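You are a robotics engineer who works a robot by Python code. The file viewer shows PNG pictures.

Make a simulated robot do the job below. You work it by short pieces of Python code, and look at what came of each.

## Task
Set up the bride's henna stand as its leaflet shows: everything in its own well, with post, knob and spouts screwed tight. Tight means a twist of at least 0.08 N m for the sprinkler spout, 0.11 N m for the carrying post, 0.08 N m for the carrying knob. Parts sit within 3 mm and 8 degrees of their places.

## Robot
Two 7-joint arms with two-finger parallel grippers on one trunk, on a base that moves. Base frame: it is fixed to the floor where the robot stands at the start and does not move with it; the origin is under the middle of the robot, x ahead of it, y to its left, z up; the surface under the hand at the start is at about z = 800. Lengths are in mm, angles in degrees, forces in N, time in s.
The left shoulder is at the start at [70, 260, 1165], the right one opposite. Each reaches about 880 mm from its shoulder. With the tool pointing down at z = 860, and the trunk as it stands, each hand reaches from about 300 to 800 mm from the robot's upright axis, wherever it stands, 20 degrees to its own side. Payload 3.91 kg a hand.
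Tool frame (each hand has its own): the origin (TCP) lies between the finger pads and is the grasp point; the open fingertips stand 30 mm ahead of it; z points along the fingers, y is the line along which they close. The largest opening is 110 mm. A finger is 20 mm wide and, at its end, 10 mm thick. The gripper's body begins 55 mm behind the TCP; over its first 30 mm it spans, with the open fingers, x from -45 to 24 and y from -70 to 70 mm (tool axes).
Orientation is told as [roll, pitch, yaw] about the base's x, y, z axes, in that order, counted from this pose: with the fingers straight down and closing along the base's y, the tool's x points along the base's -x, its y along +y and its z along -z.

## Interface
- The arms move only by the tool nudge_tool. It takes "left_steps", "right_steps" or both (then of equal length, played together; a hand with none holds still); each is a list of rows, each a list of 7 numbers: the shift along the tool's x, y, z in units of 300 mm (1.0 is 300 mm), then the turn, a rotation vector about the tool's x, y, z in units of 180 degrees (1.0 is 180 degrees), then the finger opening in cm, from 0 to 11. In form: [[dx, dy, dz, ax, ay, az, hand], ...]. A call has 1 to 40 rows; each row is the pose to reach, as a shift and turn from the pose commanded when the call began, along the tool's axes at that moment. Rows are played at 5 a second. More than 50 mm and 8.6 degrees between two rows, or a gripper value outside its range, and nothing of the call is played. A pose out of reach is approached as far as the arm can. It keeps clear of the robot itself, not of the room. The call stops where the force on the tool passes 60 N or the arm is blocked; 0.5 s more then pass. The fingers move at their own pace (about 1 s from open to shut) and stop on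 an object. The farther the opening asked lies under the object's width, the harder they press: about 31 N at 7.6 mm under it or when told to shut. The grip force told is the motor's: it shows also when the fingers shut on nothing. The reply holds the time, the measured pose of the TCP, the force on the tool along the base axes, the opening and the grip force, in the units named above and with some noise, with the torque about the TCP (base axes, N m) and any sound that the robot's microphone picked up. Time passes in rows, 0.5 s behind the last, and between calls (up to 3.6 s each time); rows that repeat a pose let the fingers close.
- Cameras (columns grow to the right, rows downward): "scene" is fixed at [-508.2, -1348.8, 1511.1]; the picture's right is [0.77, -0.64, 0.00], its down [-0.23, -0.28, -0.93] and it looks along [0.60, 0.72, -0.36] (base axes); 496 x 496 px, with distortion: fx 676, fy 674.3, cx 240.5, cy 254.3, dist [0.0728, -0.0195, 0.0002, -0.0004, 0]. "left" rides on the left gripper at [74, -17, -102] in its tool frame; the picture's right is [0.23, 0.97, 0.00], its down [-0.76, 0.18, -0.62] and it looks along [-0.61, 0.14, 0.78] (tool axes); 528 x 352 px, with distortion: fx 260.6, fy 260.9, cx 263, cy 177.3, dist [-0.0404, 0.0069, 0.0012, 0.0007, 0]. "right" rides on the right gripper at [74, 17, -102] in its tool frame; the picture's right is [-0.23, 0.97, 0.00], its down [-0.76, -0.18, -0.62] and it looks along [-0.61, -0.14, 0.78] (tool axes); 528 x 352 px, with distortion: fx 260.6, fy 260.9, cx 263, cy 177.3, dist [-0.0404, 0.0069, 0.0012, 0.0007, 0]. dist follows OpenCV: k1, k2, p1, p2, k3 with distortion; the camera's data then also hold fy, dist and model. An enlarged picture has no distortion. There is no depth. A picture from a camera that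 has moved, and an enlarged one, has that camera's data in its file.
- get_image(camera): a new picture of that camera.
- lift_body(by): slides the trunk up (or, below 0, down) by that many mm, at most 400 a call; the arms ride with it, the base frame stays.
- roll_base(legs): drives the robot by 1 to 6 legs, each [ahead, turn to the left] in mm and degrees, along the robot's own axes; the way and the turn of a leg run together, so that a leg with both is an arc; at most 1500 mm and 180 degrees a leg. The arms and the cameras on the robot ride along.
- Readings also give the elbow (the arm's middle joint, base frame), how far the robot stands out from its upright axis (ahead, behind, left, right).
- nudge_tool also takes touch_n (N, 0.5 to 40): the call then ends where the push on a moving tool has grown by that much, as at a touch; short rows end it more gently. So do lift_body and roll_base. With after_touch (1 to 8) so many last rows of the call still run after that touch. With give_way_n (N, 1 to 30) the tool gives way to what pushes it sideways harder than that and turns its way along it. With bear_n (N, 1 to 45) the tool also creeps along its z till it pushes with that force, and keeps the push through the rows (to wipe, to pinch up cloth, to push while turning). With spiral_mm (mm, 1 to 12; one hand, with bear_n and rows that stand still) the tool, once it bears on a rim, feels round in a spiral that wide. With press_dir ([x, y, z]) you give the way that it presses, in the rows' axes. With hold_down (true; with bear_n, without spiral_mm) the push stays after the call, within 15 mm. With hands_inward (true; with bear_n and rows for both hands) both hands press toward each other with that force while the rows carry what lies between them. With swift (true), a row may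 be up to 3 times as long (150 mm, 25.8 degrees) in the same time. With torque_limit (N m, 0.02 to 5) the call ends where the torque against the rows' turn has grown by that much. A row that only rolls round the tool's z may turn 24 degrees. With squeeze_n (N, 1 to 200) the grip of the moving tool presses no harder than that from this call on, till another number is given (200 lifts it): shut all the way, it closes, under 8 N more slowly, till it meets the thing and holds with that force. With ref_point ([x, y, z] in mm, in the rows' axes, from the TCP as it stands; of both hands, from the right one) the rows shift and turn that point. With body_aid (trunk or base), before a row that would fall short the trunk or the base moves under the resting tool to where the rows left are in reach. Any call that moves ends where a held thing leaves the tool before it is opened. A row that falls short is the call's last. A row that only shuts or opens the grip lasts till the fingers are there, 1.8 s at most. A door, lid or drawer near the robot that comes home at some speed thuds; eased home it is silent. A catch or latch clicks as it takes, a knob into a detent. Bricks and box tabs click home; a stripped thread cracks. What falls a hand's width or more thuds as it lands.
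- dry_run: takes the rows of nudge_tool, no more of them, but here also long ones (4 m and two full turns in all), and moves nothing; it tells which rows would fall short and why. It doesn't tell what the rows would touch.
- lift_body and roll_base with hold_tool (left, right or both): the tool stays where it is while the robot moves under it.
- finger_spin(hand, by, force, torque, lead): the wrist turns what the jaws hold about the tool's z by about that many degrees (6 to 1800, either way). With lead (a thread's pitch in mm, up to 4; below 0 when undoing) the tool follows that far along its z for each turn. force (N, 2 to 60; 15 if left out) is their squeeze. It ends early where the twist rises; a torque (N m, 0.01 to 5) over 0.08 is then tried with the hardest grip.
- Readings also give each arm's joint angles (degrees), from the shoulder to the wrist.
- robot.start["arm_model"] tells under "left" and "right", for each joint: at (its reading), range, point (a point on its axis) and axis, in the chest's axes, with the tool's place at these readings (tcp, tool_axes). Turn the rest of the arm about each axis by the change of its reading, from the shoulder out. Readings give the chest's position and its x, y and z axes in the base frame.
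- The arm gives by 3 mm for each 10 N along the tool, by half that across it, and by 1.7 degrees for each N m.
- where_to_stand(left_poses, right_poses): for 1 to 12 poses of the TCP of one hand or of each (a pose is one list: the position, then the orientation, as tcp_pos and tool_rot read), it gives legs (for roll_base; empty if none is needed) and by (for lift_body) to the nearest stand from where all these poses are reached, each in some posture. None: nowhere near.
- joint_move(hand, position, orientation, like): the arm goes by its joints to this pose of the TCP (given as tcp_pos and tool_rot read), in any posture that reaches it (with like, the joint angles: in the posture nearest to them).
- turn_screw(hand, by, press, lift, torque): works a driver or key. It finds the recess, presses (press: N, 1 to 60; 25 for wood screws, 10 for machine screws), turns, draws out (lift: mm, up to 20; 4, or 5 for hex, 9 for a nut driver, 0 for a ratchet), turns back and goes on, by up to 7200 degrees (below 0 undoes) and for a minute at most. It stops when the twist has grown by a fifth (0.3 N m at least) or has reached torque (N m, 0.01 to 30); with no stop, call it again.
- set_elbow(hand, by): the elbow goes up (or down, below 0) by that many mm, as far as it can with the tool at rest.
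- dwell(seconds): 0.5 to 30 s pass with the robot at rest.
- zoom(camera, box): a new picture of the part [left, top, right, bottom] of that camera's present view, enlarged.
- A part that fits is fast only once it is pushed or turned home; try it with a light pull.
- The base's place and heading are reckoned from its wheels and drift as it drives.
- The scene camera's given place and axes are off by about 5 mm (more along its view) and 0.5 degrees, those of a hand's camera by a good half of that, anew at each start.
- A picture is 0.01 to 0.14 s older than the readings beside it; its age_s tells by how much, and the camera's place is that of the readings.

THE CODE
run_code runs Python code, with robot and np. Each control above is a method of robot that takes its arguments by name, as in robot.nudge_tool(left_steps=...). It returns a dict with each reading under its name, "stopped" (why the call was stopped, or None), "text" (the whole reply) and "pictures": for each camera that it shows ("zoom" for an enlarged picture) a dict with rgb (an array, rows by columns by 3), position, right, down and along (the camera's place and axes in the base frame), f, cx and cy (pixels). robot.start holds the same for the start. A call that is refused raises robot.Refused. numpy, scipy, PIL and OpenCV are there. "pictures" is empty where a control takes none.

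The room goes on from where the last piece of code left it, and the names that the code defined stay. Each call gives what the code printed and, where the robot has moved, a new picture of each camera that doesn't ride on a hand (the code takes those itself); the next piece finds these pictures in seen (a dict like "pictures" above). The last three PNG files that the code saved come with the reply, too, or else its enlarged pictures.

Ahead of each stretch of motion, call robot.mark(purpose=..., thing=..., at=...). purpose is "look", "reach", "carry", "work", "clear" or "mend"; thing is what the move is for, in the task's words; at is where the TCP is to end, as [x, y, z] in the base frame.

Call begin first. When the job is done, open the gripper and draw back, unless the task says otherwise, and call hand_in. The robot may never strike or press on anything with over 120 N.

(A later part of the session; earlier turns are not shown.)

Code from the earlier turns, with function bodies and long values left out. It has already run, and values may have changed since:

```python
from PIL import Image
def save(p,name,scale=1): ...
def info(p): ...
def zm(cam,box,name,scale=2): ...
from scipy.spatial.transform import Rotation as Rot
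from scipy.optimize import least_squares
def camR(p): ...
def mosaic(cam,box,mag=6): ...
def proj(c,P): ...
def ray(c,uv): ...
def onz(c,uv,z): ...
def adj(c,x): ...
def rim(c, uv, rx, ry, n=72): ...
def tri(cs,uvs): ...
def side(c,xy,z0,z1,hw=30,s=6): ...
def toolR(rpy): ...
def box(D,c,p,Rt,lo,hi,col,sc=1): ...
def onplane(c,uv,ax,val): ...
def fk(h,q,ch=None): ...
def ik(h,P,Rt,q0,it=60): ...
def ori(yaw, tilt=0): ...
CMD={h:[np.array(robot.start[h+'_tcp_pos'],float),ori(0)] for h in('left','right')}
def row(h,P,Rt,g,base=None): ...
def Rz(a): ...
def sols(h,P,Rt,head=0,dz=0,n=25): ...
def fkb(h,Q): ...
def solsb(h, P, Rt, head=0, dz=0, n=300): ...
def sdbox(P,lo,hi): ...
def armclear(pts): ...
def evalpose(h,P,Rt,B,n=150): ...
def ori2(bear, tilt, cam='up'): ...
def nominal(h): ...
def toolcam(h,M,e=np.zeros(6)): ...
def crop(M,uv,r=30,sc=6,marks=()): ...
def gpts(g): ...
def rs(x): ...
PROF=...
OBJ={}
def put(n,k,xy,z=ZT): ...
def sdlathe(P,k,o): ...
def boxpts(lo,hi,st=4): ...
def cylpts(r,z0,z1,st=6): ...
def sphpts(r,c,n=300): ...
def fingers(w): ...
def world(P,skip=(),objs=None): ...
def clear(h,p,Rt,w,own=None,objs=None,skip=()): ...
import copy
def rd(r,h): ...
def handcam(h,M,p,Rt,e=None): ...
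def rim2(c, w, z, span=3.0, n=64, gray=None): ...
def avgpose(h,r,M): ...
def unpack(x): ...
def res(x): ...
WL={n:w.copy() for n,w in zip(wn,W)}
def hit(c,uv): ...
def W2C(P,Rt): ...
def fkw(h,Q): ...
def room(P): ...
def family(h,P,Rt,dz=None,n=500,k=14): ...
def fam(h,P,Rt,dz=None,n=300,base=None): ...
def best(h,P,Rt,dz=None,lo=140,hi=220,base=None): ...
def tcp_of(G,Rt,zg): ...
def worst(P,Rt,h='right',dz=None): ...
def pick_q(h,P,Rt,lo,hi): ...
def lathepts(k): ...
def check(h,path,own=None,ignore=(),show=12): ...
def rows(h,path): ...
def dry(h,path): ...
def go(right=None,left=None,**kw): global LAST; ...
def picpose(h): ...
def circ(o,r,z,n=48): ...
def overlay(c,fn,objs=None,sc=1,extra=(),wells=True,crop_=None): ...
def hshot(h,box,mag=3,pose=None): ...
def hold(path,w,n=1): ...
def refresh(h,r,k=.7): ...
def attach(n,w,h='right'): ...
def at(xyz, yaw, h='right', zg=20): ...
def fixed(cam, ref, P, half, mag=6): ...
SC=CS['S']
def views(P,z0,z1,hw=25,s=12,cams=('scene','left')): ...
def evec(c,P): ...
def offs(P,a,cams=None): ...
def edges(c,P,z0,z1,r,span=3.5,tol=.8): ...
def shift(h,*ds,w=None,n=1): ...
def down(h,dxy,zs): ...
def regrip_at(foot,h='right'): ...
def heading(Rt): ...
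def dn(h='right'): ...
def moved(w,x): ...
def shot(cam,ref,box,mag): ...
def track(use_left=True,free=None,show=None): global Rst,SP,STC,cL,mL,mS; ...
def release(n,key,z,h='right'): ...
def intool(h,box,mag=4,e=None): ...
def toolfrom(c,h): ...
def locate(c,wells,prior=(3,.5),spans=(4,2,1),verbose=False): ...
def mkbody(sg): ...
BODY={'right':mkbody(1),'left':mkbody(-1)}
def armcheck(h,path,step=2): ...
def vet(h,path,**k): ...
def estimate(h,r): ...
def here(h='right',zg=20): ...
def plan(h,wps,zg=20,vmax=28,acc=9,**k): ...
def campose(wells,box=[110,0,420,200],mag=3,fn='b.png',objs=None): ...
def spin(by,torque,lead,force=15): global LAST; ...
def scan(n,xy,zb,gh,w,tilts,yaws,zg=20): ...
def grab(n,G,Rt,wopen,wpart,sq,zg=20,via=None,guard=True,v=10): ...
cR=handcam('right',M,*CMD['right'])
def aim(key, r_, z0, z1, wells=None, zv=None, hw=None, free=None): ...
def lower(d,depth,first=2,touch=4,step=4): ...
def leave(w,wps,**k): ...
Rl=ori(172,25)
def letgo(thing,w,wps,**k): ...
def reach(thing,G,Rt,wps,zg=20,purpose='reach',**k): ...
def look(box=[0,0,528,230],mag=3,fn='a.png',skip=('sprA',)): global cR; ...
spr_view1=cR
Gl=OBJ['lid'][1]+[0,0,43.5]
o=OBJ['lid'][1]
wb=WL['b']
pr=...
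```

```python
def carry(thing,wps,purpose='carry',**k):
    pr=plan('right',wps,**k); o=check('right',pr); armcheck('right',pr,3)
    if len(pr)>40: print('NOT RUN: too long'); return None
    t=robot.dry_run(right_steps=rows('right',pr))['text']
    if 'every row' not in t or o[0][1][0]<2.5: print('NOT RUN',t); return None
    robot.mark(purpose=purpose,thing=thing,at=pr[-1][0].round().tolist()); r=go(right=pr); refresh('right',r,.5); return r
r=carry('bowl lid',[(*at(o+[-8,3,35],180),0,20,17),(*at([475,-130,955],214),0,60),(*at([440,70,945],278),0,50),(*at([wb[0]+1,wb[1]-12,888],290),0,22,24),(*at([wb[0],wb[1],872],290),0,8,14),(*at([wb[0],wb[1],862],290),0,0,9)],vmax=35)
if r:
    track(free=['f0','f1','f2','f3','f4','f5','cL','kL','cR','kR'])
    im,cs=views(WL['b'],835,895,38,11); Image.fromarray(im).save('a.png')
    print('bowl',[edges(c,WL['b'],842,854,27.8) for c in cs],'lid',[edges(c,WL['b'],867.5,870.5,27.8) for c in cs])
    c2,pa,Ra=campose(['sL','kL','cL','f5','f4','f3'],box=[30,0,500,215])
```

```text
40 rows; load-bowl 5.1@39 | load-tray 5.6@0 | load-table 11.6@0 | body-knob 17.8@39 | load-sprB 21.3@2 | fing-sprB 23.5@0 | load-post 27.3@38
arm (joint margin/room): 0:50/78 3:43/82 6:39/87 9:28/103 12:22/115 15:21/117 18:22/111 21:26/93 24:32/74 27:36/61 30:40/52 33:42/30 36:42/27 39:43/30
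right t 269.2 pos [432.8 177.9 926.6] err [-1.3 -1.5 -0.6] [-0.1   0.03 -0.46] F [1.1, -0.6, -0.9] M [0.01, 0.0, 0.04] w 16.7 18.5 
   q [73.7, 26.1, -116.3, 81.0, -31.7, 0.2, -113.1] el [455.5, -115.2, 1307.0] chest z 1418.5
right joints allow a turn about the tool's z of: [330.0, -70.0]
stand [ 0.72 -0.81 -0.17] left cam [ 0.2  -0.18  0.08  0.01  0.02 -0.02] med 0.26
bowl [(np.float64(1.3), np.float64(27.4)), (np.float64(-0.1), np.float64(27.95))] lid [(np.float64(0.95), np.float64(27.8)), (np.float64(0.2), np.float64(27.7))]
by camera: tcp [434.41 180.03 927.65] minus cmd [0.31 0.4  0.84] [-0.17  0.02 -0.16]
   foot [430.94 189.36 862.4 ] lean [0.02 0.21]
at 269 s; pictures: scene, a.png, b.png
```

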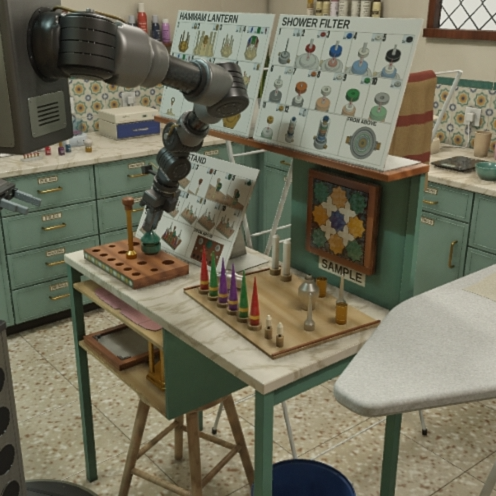

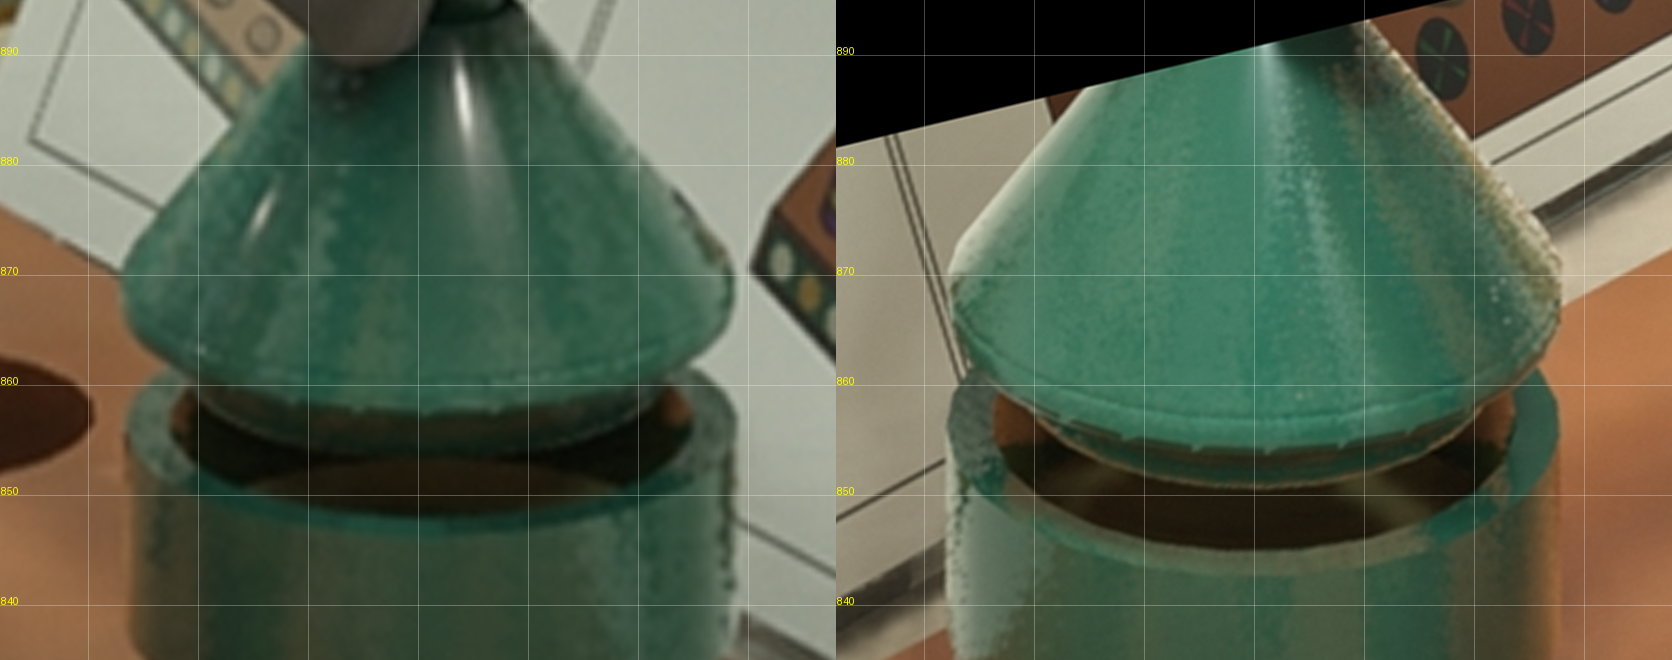

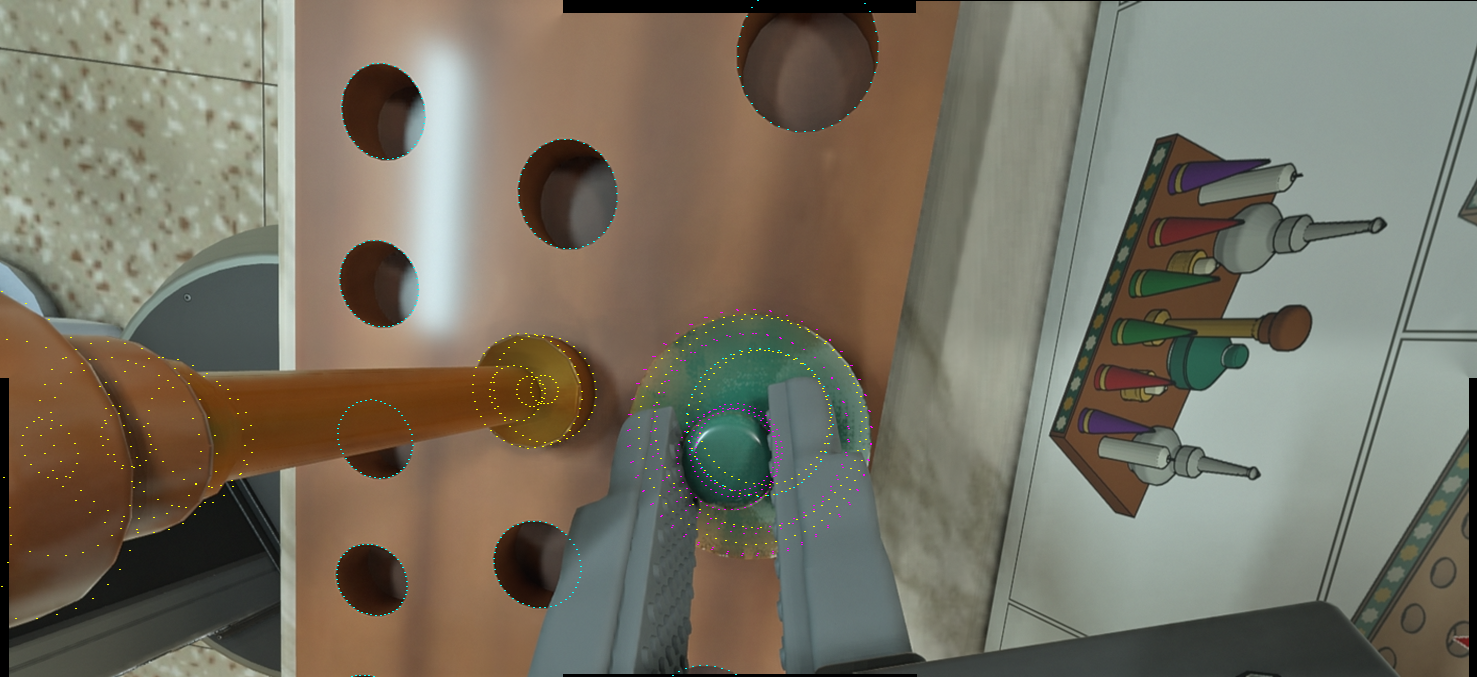

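```python
CMD['right'][0]=pa.copy()
robot.mark(purpose='carry',thing='bowl lid',at=(pa+[0,0,-11]).round().tolist())
r=lower(np.array([-.2,-.3]),11.5,step=3)
im,cs=views(WL['b'],835,895,38,11); Image.fromarray(im).save('a.png')
c2,pa,Ra=campose(['sL','kL','cL','f5','f4','f3'],box=[30,0,500,215])
```

```text
right t 271.2 pos [435.  177.7 916.7] err [ 0.4 -2.6  3.5] [-0.06  0.04 -0.27] F [0.4, 0.2, 1.0] M [-0.01, 0.03, 0.04] w 16.7 18.4 
   q [72.6, 25.5, -116.5, 79.0, -30.9, 0.8, -114.2] el [454.0, -113.6, 1302.0] chest z 1418.4
right joints allow a turn about the tool's z of: [330.0, -70.0]
stopped in row 7 (right hand): the force on the tool changed by as much as was asked; the commanded pose now lies on the row's line, as far along as the tool got
went down about 11.2 of 11.5
by camera: tcp [435.75 180.03 917.29] minus cmd [ 1.13 -0.3   0.79] [-0.11 -0.03 -0.15]
   foot [432.33 189.42 852.04] lean [-0.03  0.15]
at 271 s; pictures: scene, a.png, b.png
```

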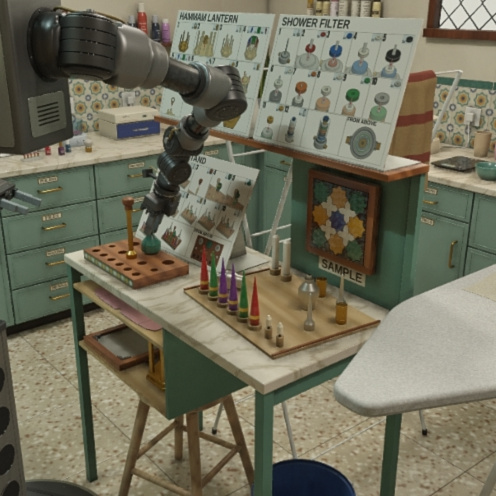

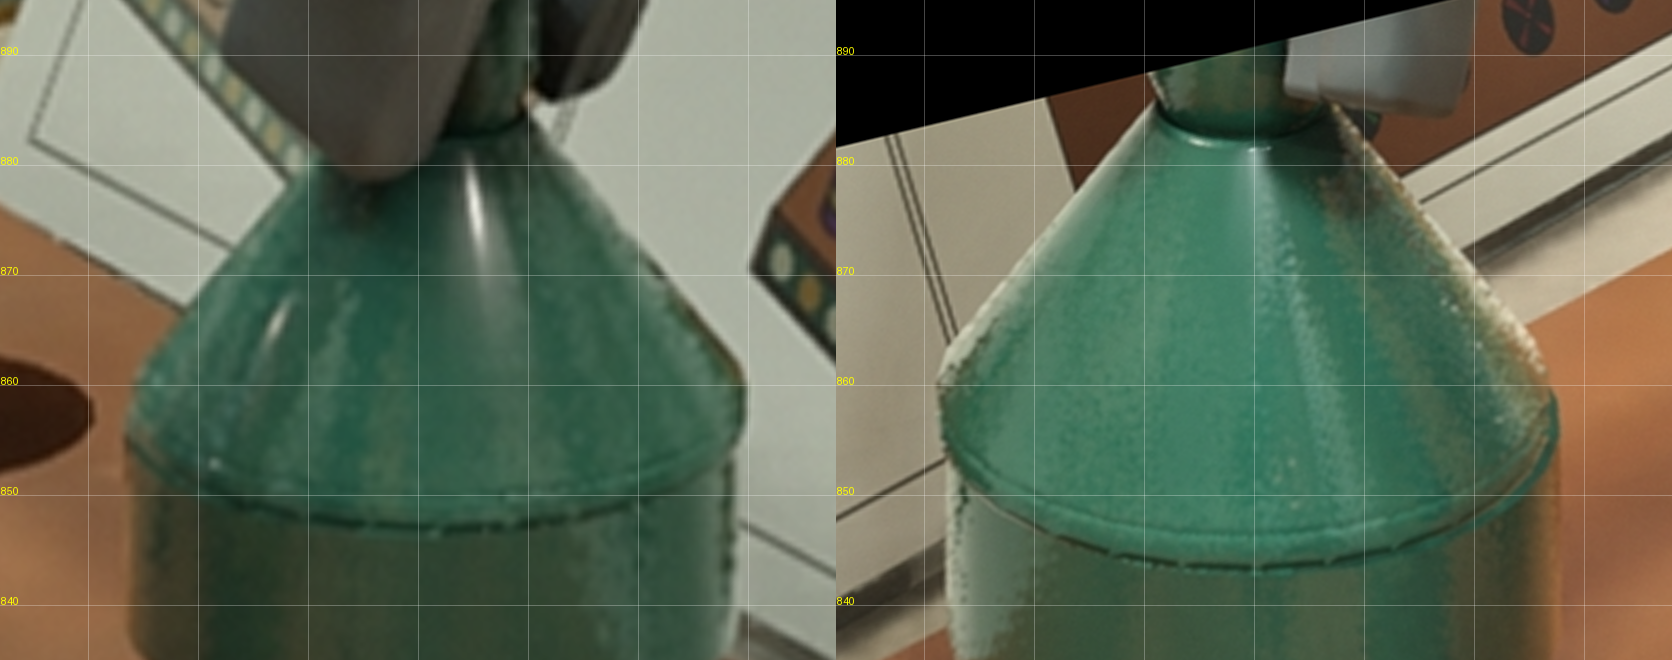

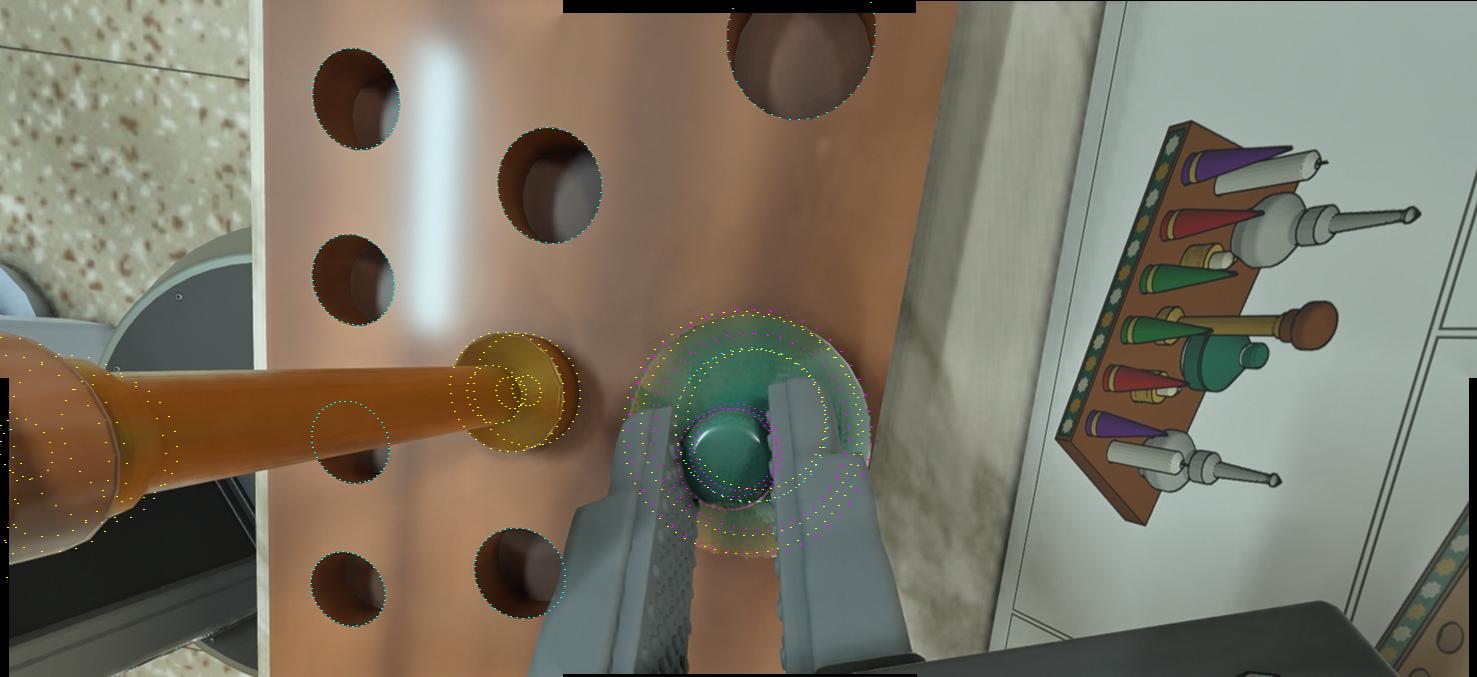

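```python
CMD['right'][0]=pa.copy()
r=go(right=shift('right',[-.9,.3,0],[-1.8,.6,0]))
track(free=['f0','f1','f2','f3','f4','f5','cL','kL','cR','kR'])
im,cs=views(WL['b'],835,895,38,11); Image.fromarray(im).save('a.png')
print('bowl',[edges(c,WL['b'],840,850,27.8) for c in cs],'lid',[edges(c,WL['b'],858,860,27.8) for c in cs])
```

```text
right t 271.8 pos [433.4 178.4 915.8] err [-0.5 -2.2 -1.5] [-0.06  0.04 -0.17] F [0.1, 1.1, 0.2] M [0.05, 0.0, 0.0] w 16.7 18.6 
   q [72.5, 25.4, -116.5, 79.3, -30.9, 0.4, -114.0] el [454.0, -113.6, 1302.0] chest z 1418.5
right joints allow a turn about the tool's z of: [330.0, -70.0]
stand [ 0.72 -0.81 -0.17] left cam [-0.04  0.17 -0.06 -0.01 -0.01 -0.01] med 0.26
bowl [(np.float64(1.2), np.float64(27.35)), (np.float64(-0.8), np.float64(27.25))] lid [(np.float64(0.8), np.float64(27.5)), (np.float64(-0.45), np.float64(27.85))]
at 272 s; pictures: scene, a.png
```

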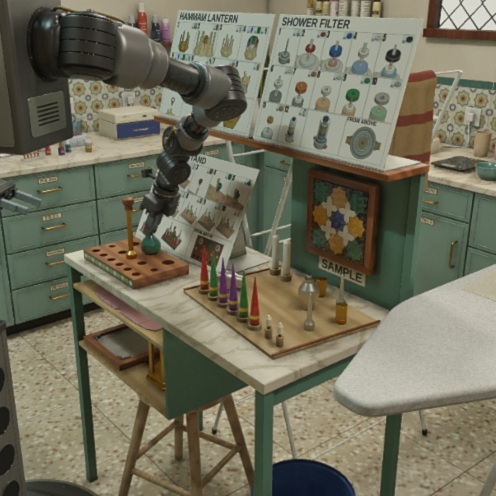

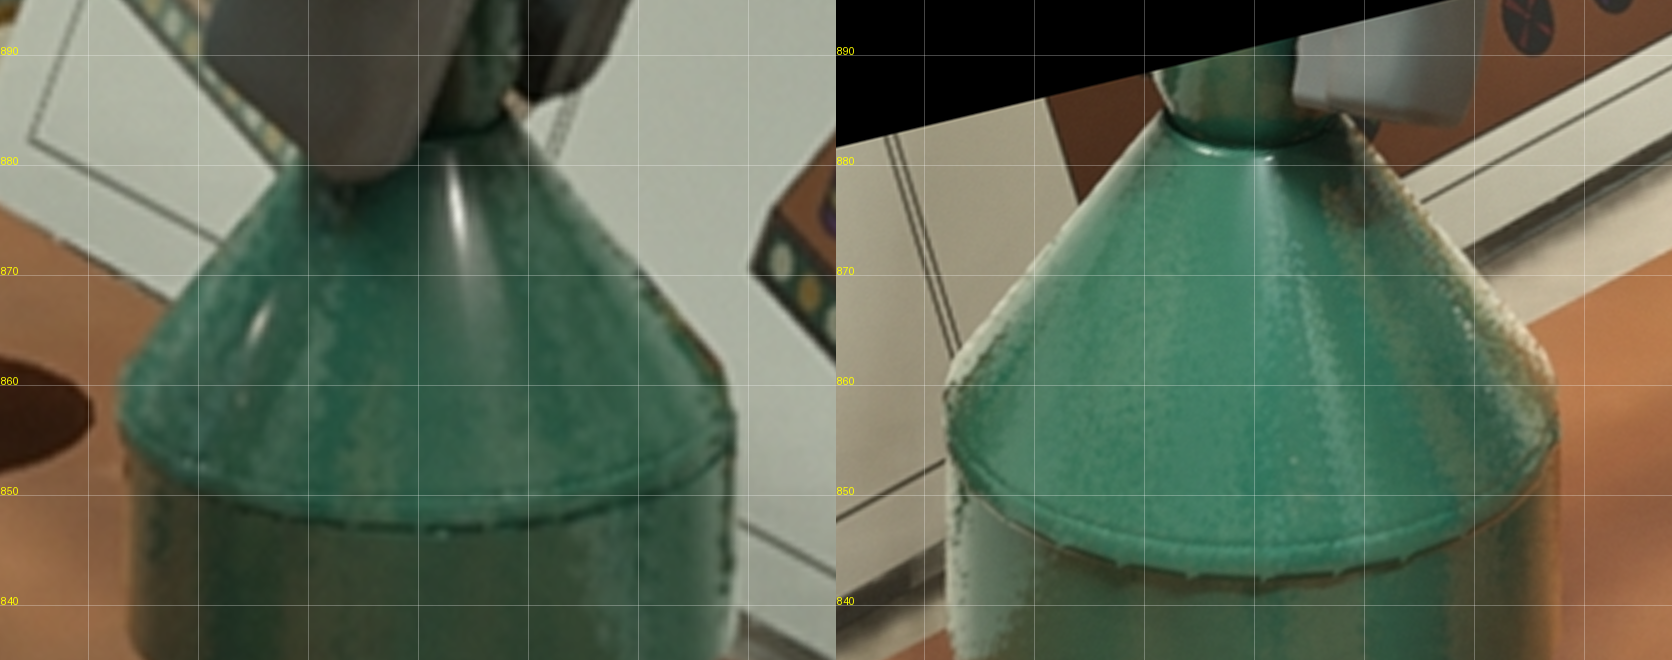

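```python
CMD['right'][0]=CMD['right'][0]+[.2,0,0]; release('lid','b',851.3)
Rt=CMD['right'][1]; letgo('bowl lid',34,[(here()-32*Rt[:,2]+[0,-6,0],Rt,34,0,16)])
PROF['spr']=[(0,17),(20,17),(36,24.5),(52,24.5),(68,11),(78,11),(78,6),(87,6)]
ft=onz(spr_view1,(482,621),831.5); print('foot',ft)
def lying(ft,ang,pitch=0):
    a=Rz(ang)@np.array([np.cos(np.radians(pitch)),0,np.sin(np.radians(pitch))]); u=np.cross([0,0,1],a); u/=np.linalg.norm(u); v=np.cross(a,u)
    return [ft+circ([0,0],rr,0)[:,:2]@np.array([u,v])+zz*a for zz,rr in PROF['spr']],a
m=fixed('scene',SC,[470,-110,835],70)
outs=[]
for ang in (140,150):
    ex,a=lying(ft,ang); outs.append(overlay(m,None,objs=[],sc=1.6,extra=ex,wells=False))
Image.fromarray(np.hstack(outs)).save('a.png'); overlay(spr_view1,'b.png',objs=[],extra=lying(ft,145)[0],wells=False)
```

```text
5 rows; fing-lid 7.5@0
right t 273.4 pos [436.3 162.5 945.2] err [-2.4  0.6 -1.1] [-0.06  0.04  0.33] F [-0.2, 1.1, -0.5] M [0.0, 0.01, 0.0] w 33.8 0.1 
   q [75.8, 29.5, -116.1, 85.6, -32.9, -0.4, -113.2] el [466.0, -137.4, 1319.0] chest z 1418.5
right joints allow a turn about the tool's z of: [320.0, -70.0]
foot [ 512.48 -133.72  831.5 ]
at 273 s; pictures: scene, a.png, b.png
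```

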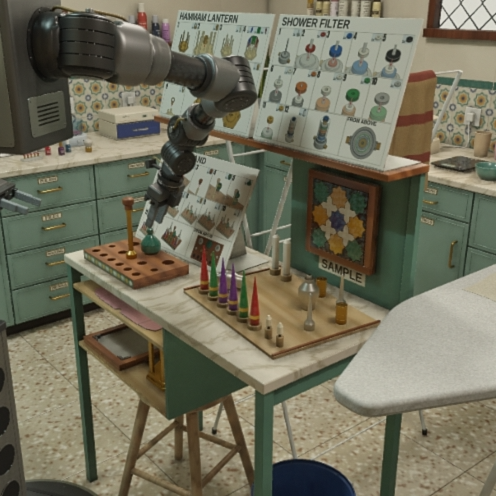

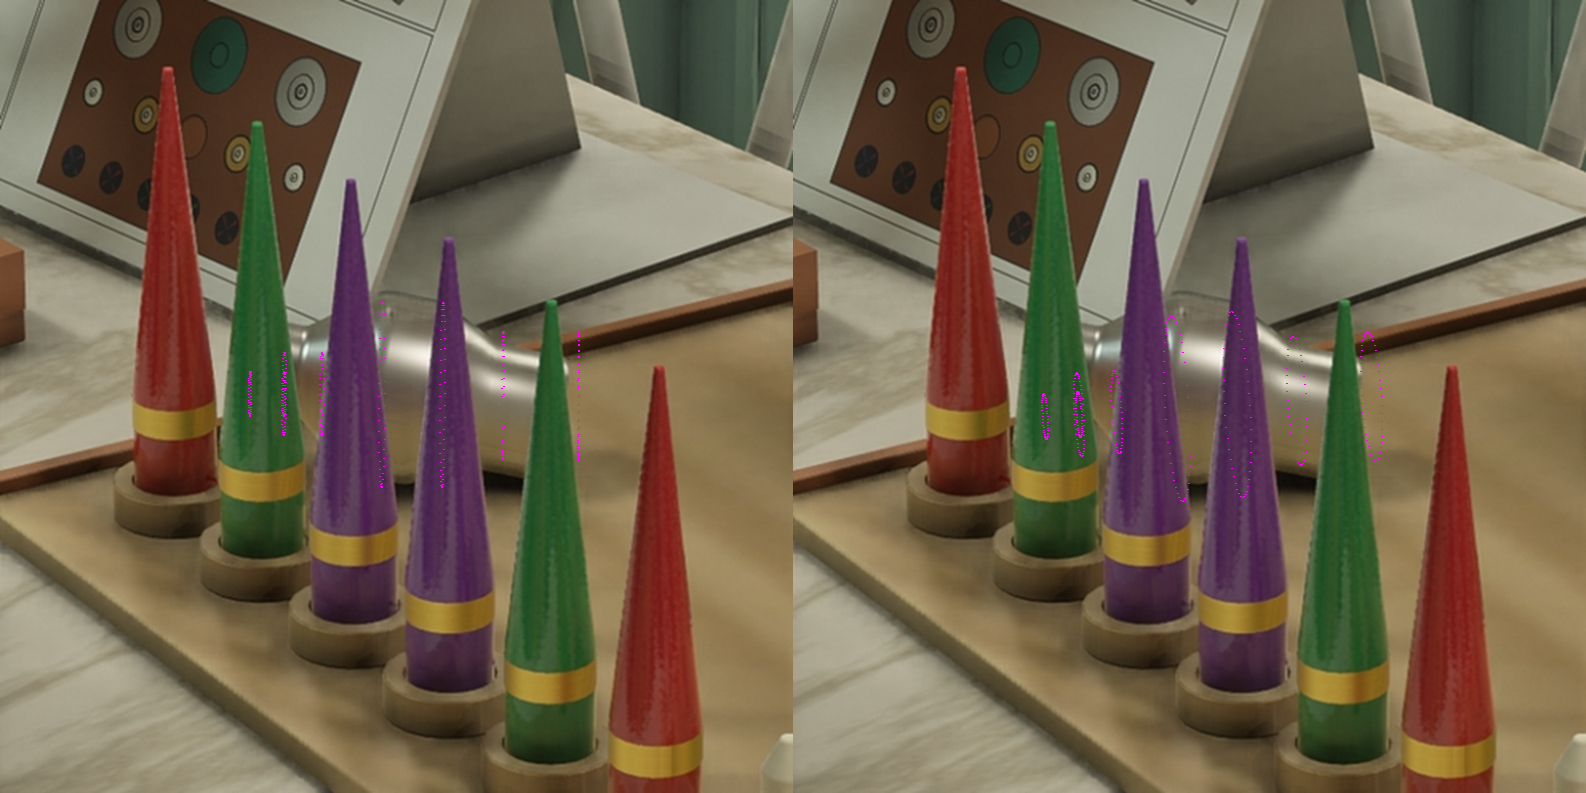

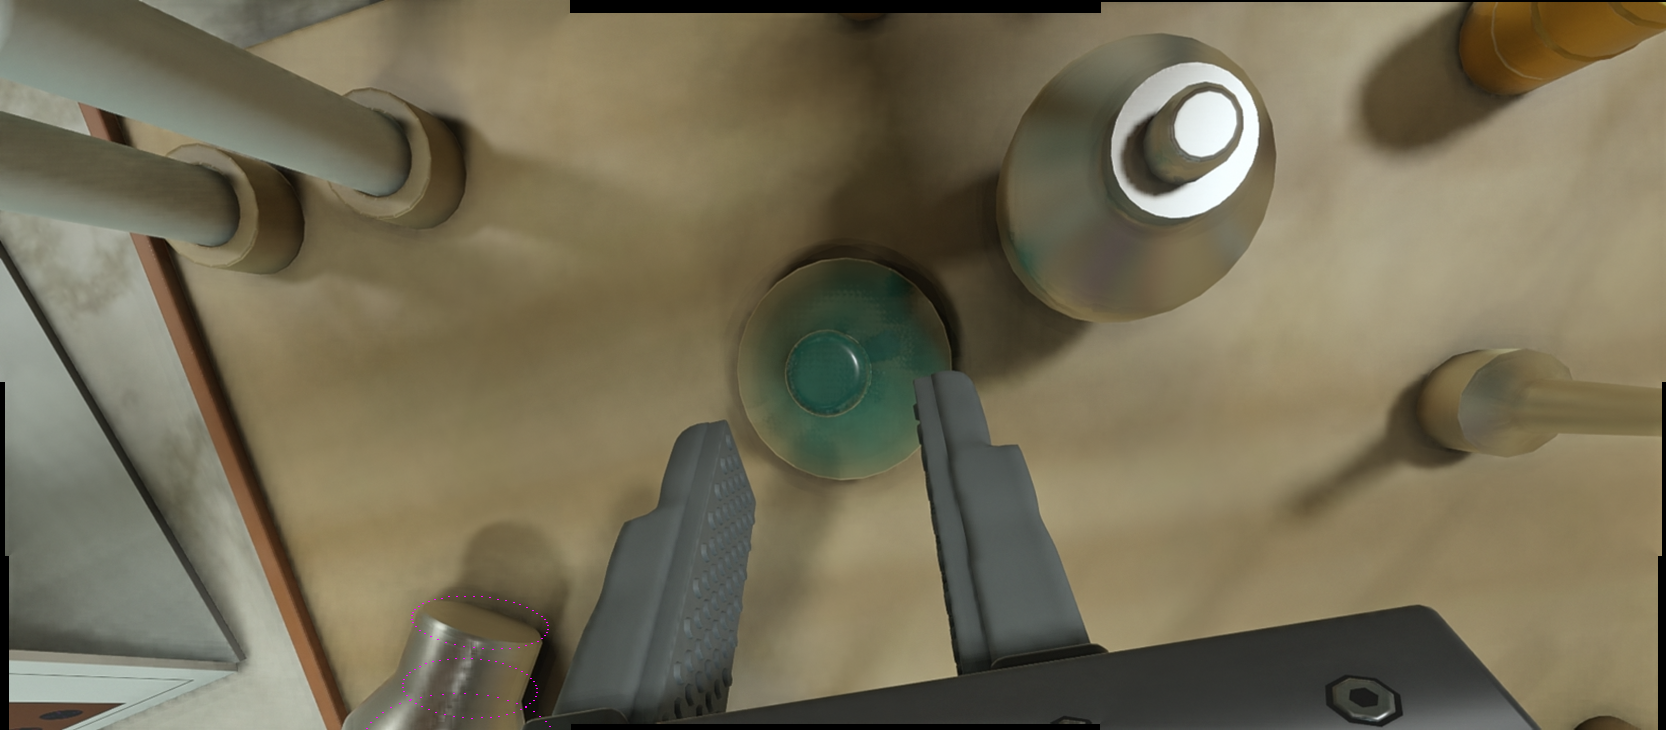

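```python
def pickR(ang,al,be,pitch=0):
    a=Rz(ang)@np.array([np.cos(np.radians(pitch)),0,np.sin(np.radians(pitch))])
    return Rot.from_rotvec(a*np.radians(be)).as_matrix()@ori(ang+180,-al),a
lump=OBJ.pop('sprA')
ang=136; ft=np.array([510.,-132,829])
for al in (5,12,20):
    for be in (0,10,18):
        Rk_,a=pickR(ang,al,be); G=ft+42*a; G[2]=831.5; p=tcp_of(G,Rk_,21)
        d=world(BODY['right']@Rk_.T+p); f=world(fingers(64)@Rk_.T+p)
        print(al,be,(-Rk_[:,2]).round(2),{k:round(float(v)) for k,v in d.items() if v<22},{k:round(float(v)) for k,v in f.items() if v<22 and k!='table'},worst(p,Rk_,dz=252))
ob=copy.deepcopy(OBJ)
for t in (68,78):
    for y in (200,215,230,245):
        Rt=ori(y,t); p=tcp_of([WL['sR'][0],WL['sR'][1],811+42],Rt,21); print(t,y,clear('right',p,Rt,64,None,ob),worst(p,Rt,dz=252))
```

```text
5 0 [-0.06  0.06  1.  ] {'c2': 4} {'tray': 15, 'c2': 16, 'hc2': 16} 30:15/53 50:22/48 70:11/43 90:-2/42 110:-1/44 170:22/107 190:0/113
5 10 [0.06 0.18 0.98] {'c2': 18} {'tray': 8, 'c2': 21, 'hc2': 19} 30:15/37 50:22/29 70:10/19 90:2/19 170:15/87
5 18 [0.15 0.28 0.95] {} {'tray': 2, 'c2': 21} 30:20/24 50:12/15 70:5/11 150:8/61 170:10/61
12 0 [-0.15  0.14  0.98] {'c1': 11, 'c2': 3} {'tray': 14, 'c2': 12, 'hc2': 17} 30:13/66 50:26/63 70:16/58 90:7/57 110:-4/58 150:24/98 170:25/126
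12 10 [-0.03  0.27  0.96] {'c1': 12, 'c2': 18} {'tray': 6, 'c2': 19, 'hc2': 19} 30:15/52 50:24/42 70:13/35 90:1/34 150:16/97 170:16/97
12 18 [0.06 0.36 0.93] {'c1': 14} {'tray': 1, 'c2': 21} 30:20/40 50:18/35 70:5/26 150:11/75 170:11/75
20 0 [-0.25  0.24  0.94] {'c1': -2, 'c2': 3} {'tray': 13, 'c1': 16, 'c2': 11, 'hc2': 18} 30:17/80 50:25/79 70:19/76 90:7/75 110:1/76 130:13/97 150:27/122 170:8/136 190:1/136
20 10 [-0.13  0.35  0.93] {'c1': -1, 'c2': 17} {'tray': 6, 'c1': 17, 'c2': 17, 'hc2': 19} 30:21/69 50:21/62 70:9/55 150:17/102
20 18 [-0.04  0.45  0.89] {'c1': 0} {'tray': 0, 'c1': 18, 'c2': 21} 30:12/66 50:14/53 70:1/49 150:12/87
68 200 (9.5, 'stand') 50:11/84 110:3/72 130:8/82 150:20/84 170:15/84 190:3/84
68 215 (9.5, 'stand') 70:5/71 90:14/72 110:23/78 130:29/83 150:19/83 170:7/83 190:-1/83
68 230 (10.3, 'stand') 50:6/83 70:23/83 90:36/83 110:38/83 130:26/83 150:13/83 170:-0/83 190:10/83
68 245 (11.4, 'stand') 50:15/83 70:42/83 90:45/83 110:33/83 130:20/83 150:3/83 170:3/83 190:14/80
78 200 (-5.3, 'stand') 50:11/52 130:5/52 150:19/52 170:21/52 190:9/52
78 215 (-5.3, 'stand') 90:5/36 110:15/45 130:28/48 150:25/48 170:11/48 190:-1/48
78 230 (0.4, 'stand') 70:12/44 90:24/47 110:35/48 130:30/48 150:14/48 170:0/48 190:12/48
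78 245 (12.4, 'stand') 50:14/48 70:27/48 90:42/48 110:35/48 130:19/48 150:1/48 170:13/48 190:18/45
at 273 s; pictures: none, as the robot has not moved
```

```python
Ra_,a=pickR(136,12,10); Ga=ft+42*a; Ga[2]=831.5
OBJ['sprA']=lump
r=reach('sprinkler',Ga,Ra_,[([455,40,965],ori(303,8),70,60),(Ga-115*Ra_[:,2],Ra_,70,40),(Ga-70*Ra_[:,2],Ra_,70,0,16)],zg=21,purpose='mend')
M=intool('right',[100,0,440,230],4); cR=handcam('right',M,*CMD['right']); overlay(cR,'a.png',objs=[n for n in OBJ if n!='sprA'],wells=False,extra=lying(ft,136,4)[0])
```

```text
21 rows; fing-c1 17.3@14 | fing-sprA 25.6@20 | fing-lid 25.8@0 | fing-c2 27.5@20
arm (joint margin/room): 0:42/22 3:34/32 6:29/47 9:26/52 12:21/50 15:19/50 18:18/34 20:16/30
right t 278.0 pos [476.6 -80.9 918.5] err [-0.3 -2.3 -0.7] [ 0.09  0.07 -0.21] F [0.2, -1.2, -0.7] M [0.0, -0.01, 0.01] w 69.9 0.1 
   q [78.3, 36.1, -125.4, 90.6, -63.2, -12.1, -137.3] el [467.8, -179.5, 1335.7] chest z 1415.9
right joints allow a turn about the tool's z of: [310.0, -40.0]
at 278 s; pictures: scene, a.png
```

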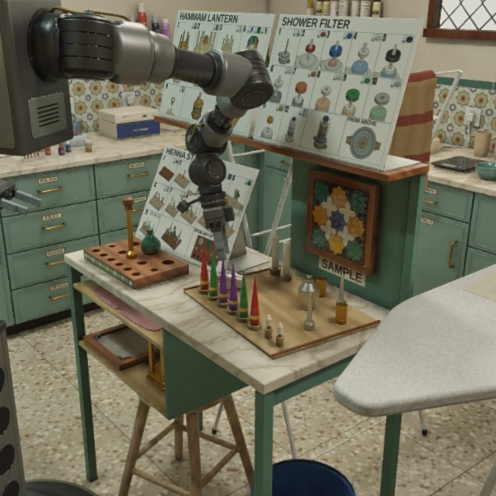

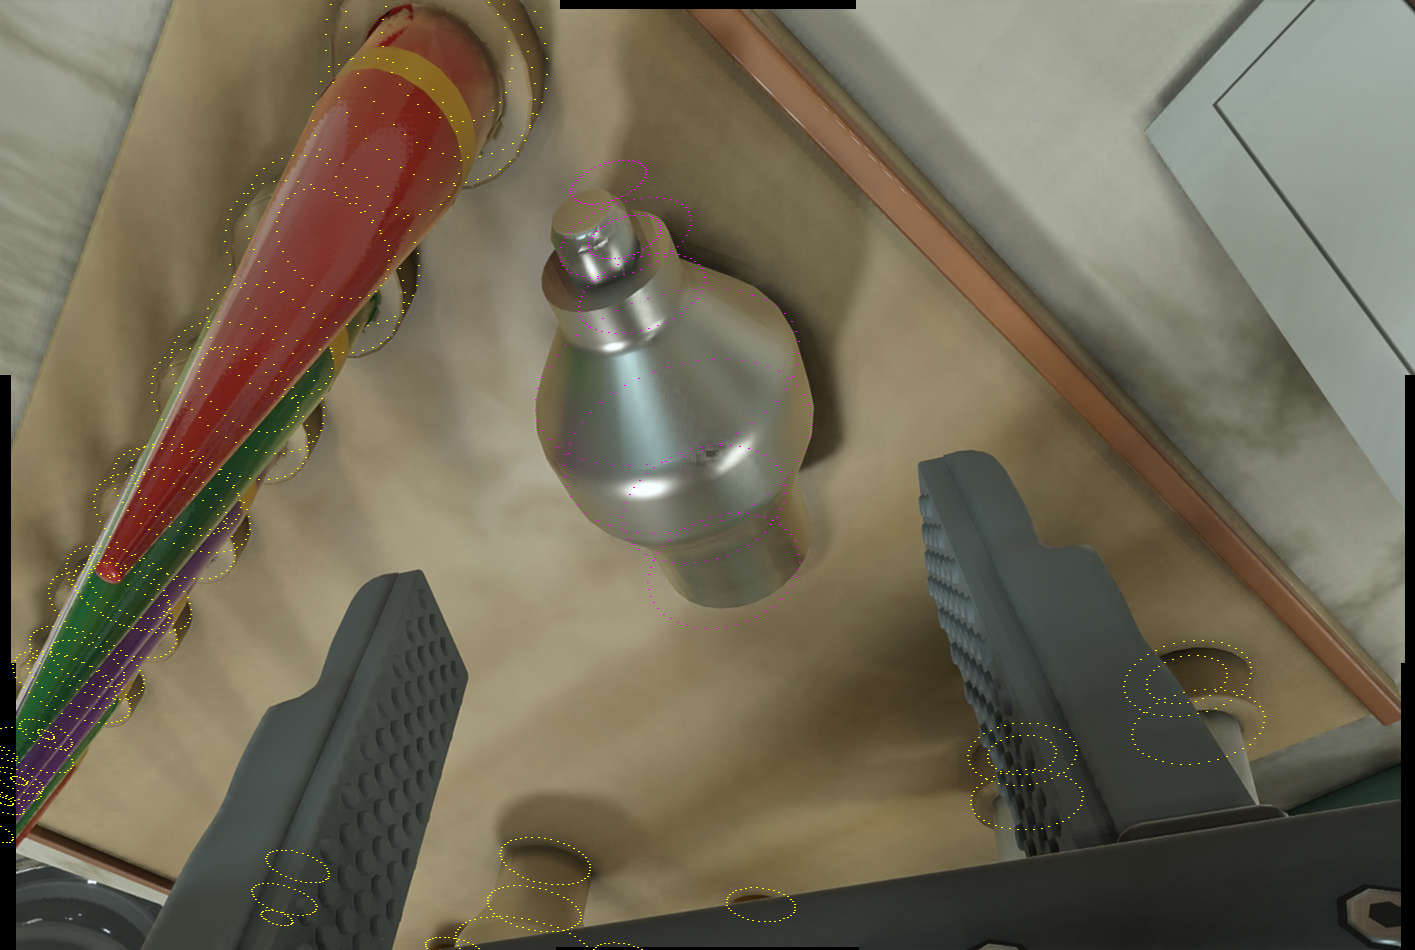

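```python
def ring(ft,ang,pitch,zz,rr,n=360):
    a=Rz(ang)@np.array([np.cos(np.radians(pitch)),0,np.sin(np.radians(pitch))]); u=np.cross([0,0,1],a); u/=np.linalg.norm(u); v=np.cross(a,u)
    return ft+circ([0,0],rr,0,n)[:,:2]@np.array([u,v])+zz*a
def f(x):
    ft_,an,pi=x[:3],x[3],x[4]; o=[]
    o+=list(proj(cR,ring(ft_,an,pi,87,0)[0])-[581,213]); o+=list(proj(spr_view1,ft_)-[482,621])
    for zz,rr,P in [(78,11,[(543,281),(549,303),(580,311),(622,301),(660,270),(668,236),(650,212)]),(0,17,[(671,580),(697,602),(730,607),(765,597),(795,572)])]:
        q=proj(cR,ring(ft_,an,pi,zz,rr,1440)); o+=[np.linalg.norm(q-p,axis=1).min() for p in P]
    o.append((min(ring(ft_,an,pi,zz,rr)[:,2].min() for zz,rr in PROF['spr'])-807)*3)
    return np.array(o)
so=least_squares(f,[510,-132,825,138,10],diff_step=1e-4); print(so.x,so.fun.round(1))
ft,ang,pit=so.x[:3],so.x[3],so.x[4]; ex,a=lying(ft,ang,pit)
overlay(cR,'a.png',objs=[],wells=False,extra=ex); m=fixed('scene',SC,[470,-110,835],70); overlay(m,'b.png',objs=[],sc=2,extra=ex,wells=False)
```

```text
[ 510.82 -128.12  822.89  140.27   13.32] [ 0.1 -1.6  1.8  1.5  2.6  0.6  1.9  0.6  0.8  1.5  0.5  0.6  0.3  0.5  0.9  2.1 -2. ]
at 278 s; pictures: a.png, b.png
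```

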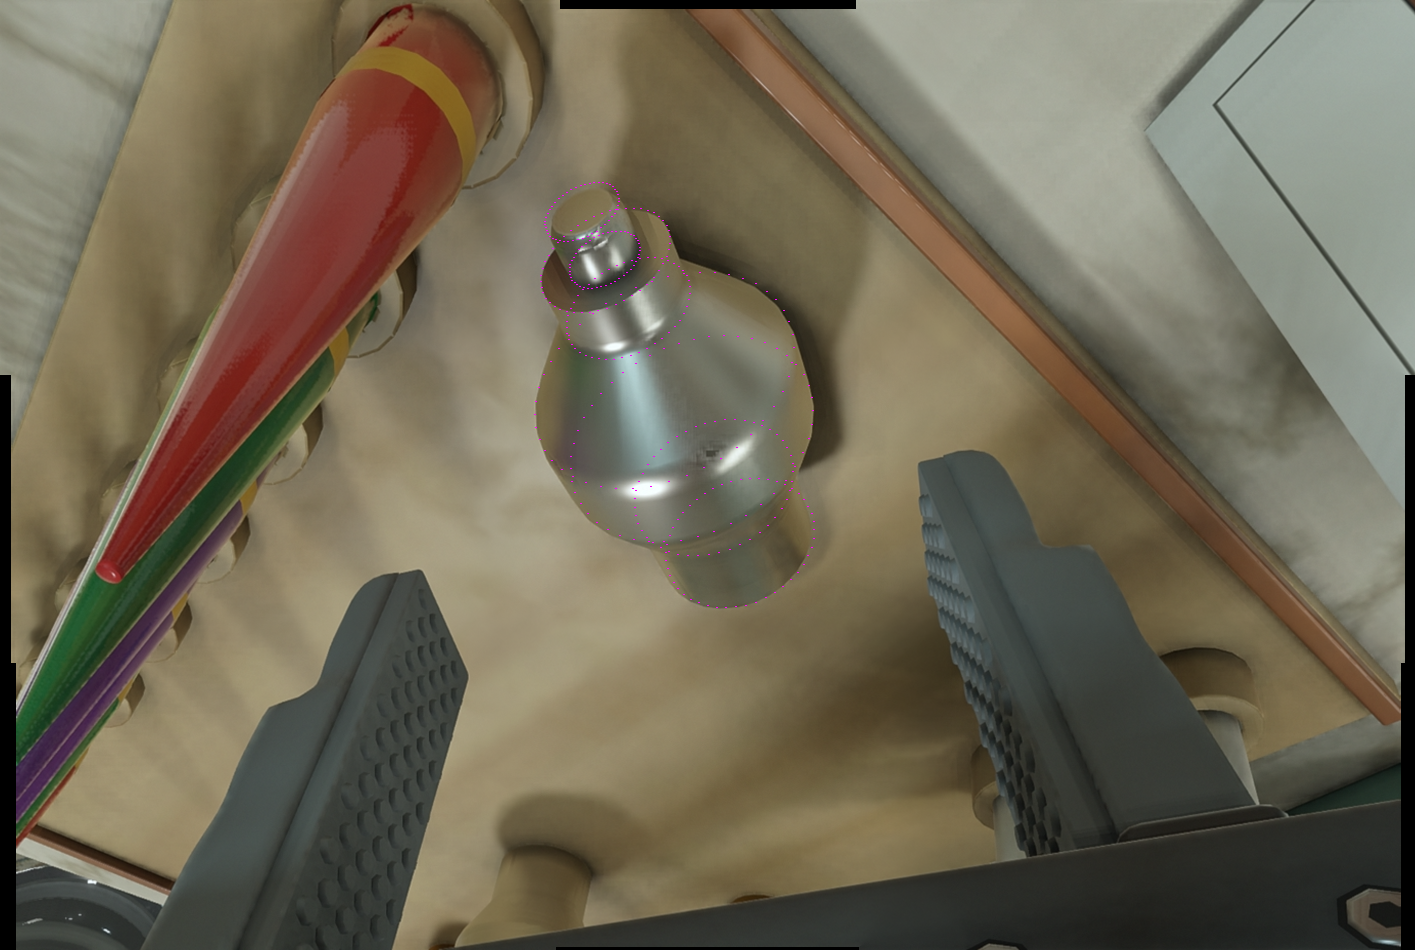

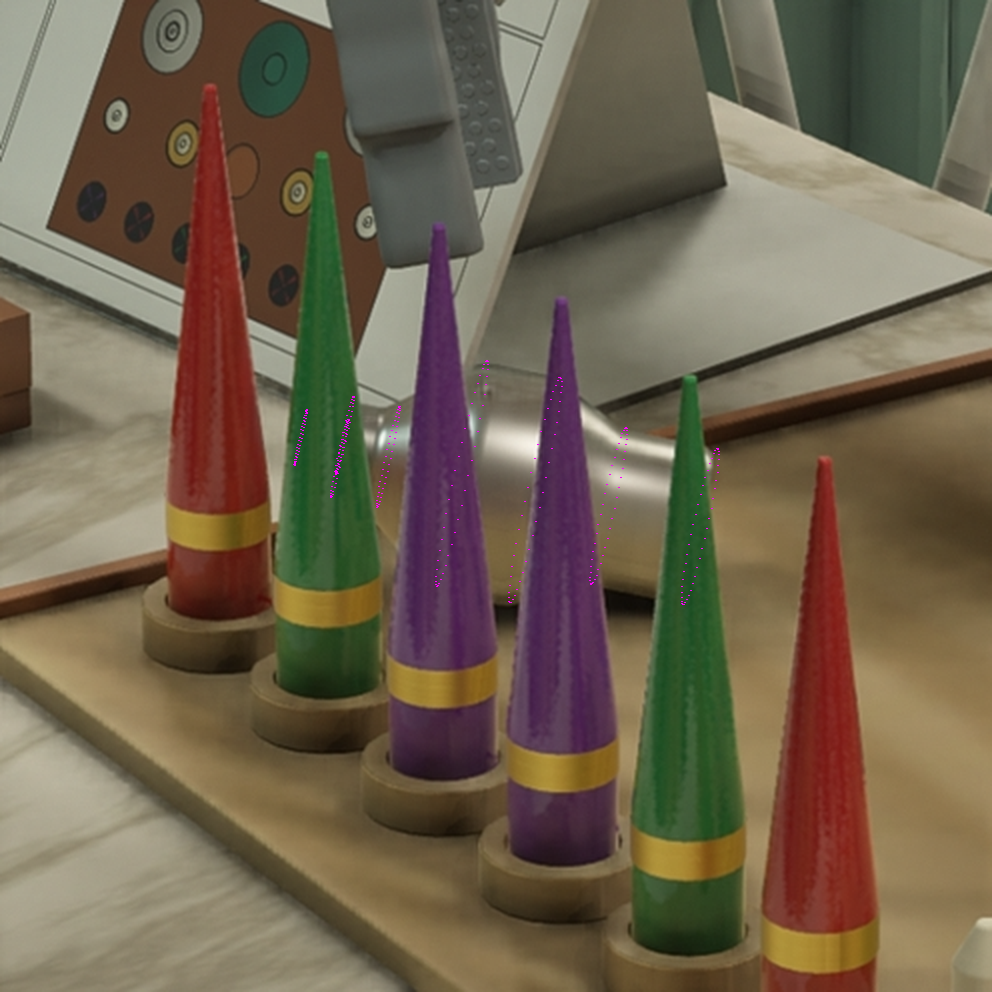

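```python
Ra_,a=pickR(ang,10,9,pit); Ga=ft+43*a; OBJ.pop('sprA')
pr=plan('right',[(Ga-40*Ra_[:,2],Ra_,66,20,12),(Ga,Ra_,66,0,10)],zg=20); o=check('right',pr); armcheck('right',pr); dry('right',pr)
if o[0][1][0]>3:
    robot.mark(purpose='mend',thing='sprinkler',at=pr[-1][0].round().tolist())
    r=go(right=pr,touch_n=10)
    if not r['stopped']:
        r=go(right=shift('right',[0,0,0],w=0),squeeze_n=30); refresh('right',r,.4)
    M=intool('right',[100,0,440,230],4); cR=handcam('right',M,*CMD['right']); overlay(cR,'a.png',objs=[],wells=False,extra=ex)
```

```text
9 rows; fing-tray 7.8@8 | body-c2 12.2@8 | fing-table 13.8@8 | body-c1 17.2@6 | fing-c2 19.0@7 | fing-hc2 19.9@8 | fing-c1 27.3@0
arm (joint margin/room): 0:16/29 2:20/26 4:17/26 6:19/30 8:20/38
dry: every row is in reach
right t 281.4 pos [475.3 -97.6 852. ] err [-2.5 -0.7 -0.3] [-0.33 -0.1   0.19] F [0.8, 0.0, 0.3] M [0.02, -0.02, 0.05] w 65.5 0.1 
   q [70.7, 35.6, -127.7, 82.6, -52.7, -14.4, -149.8] el [459.2, -187.4, 1293.2] chest z 1415.9
right joints allow a turn about the tool's z of: [340.0, -30.0]
right t 282.5 pos [474.8 -99.1 852.2] err [-3.  -2.2 -0.1] [-0.39 -0.18  0.19] F [0.6, -0.2, 1.1] M [0.01, 0.0, 0.01] w 48.1 31.2 
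   q [70.7, 35.7, -127.6, 82.7, -52.8, -14.5, -149.6] el [457.2, -185.6, 1288.2] chest z 1415.9
right joints allow a turn about the tool's z of: [340.0, -30.0]
at 283 s; pictures: scene, a.png
```

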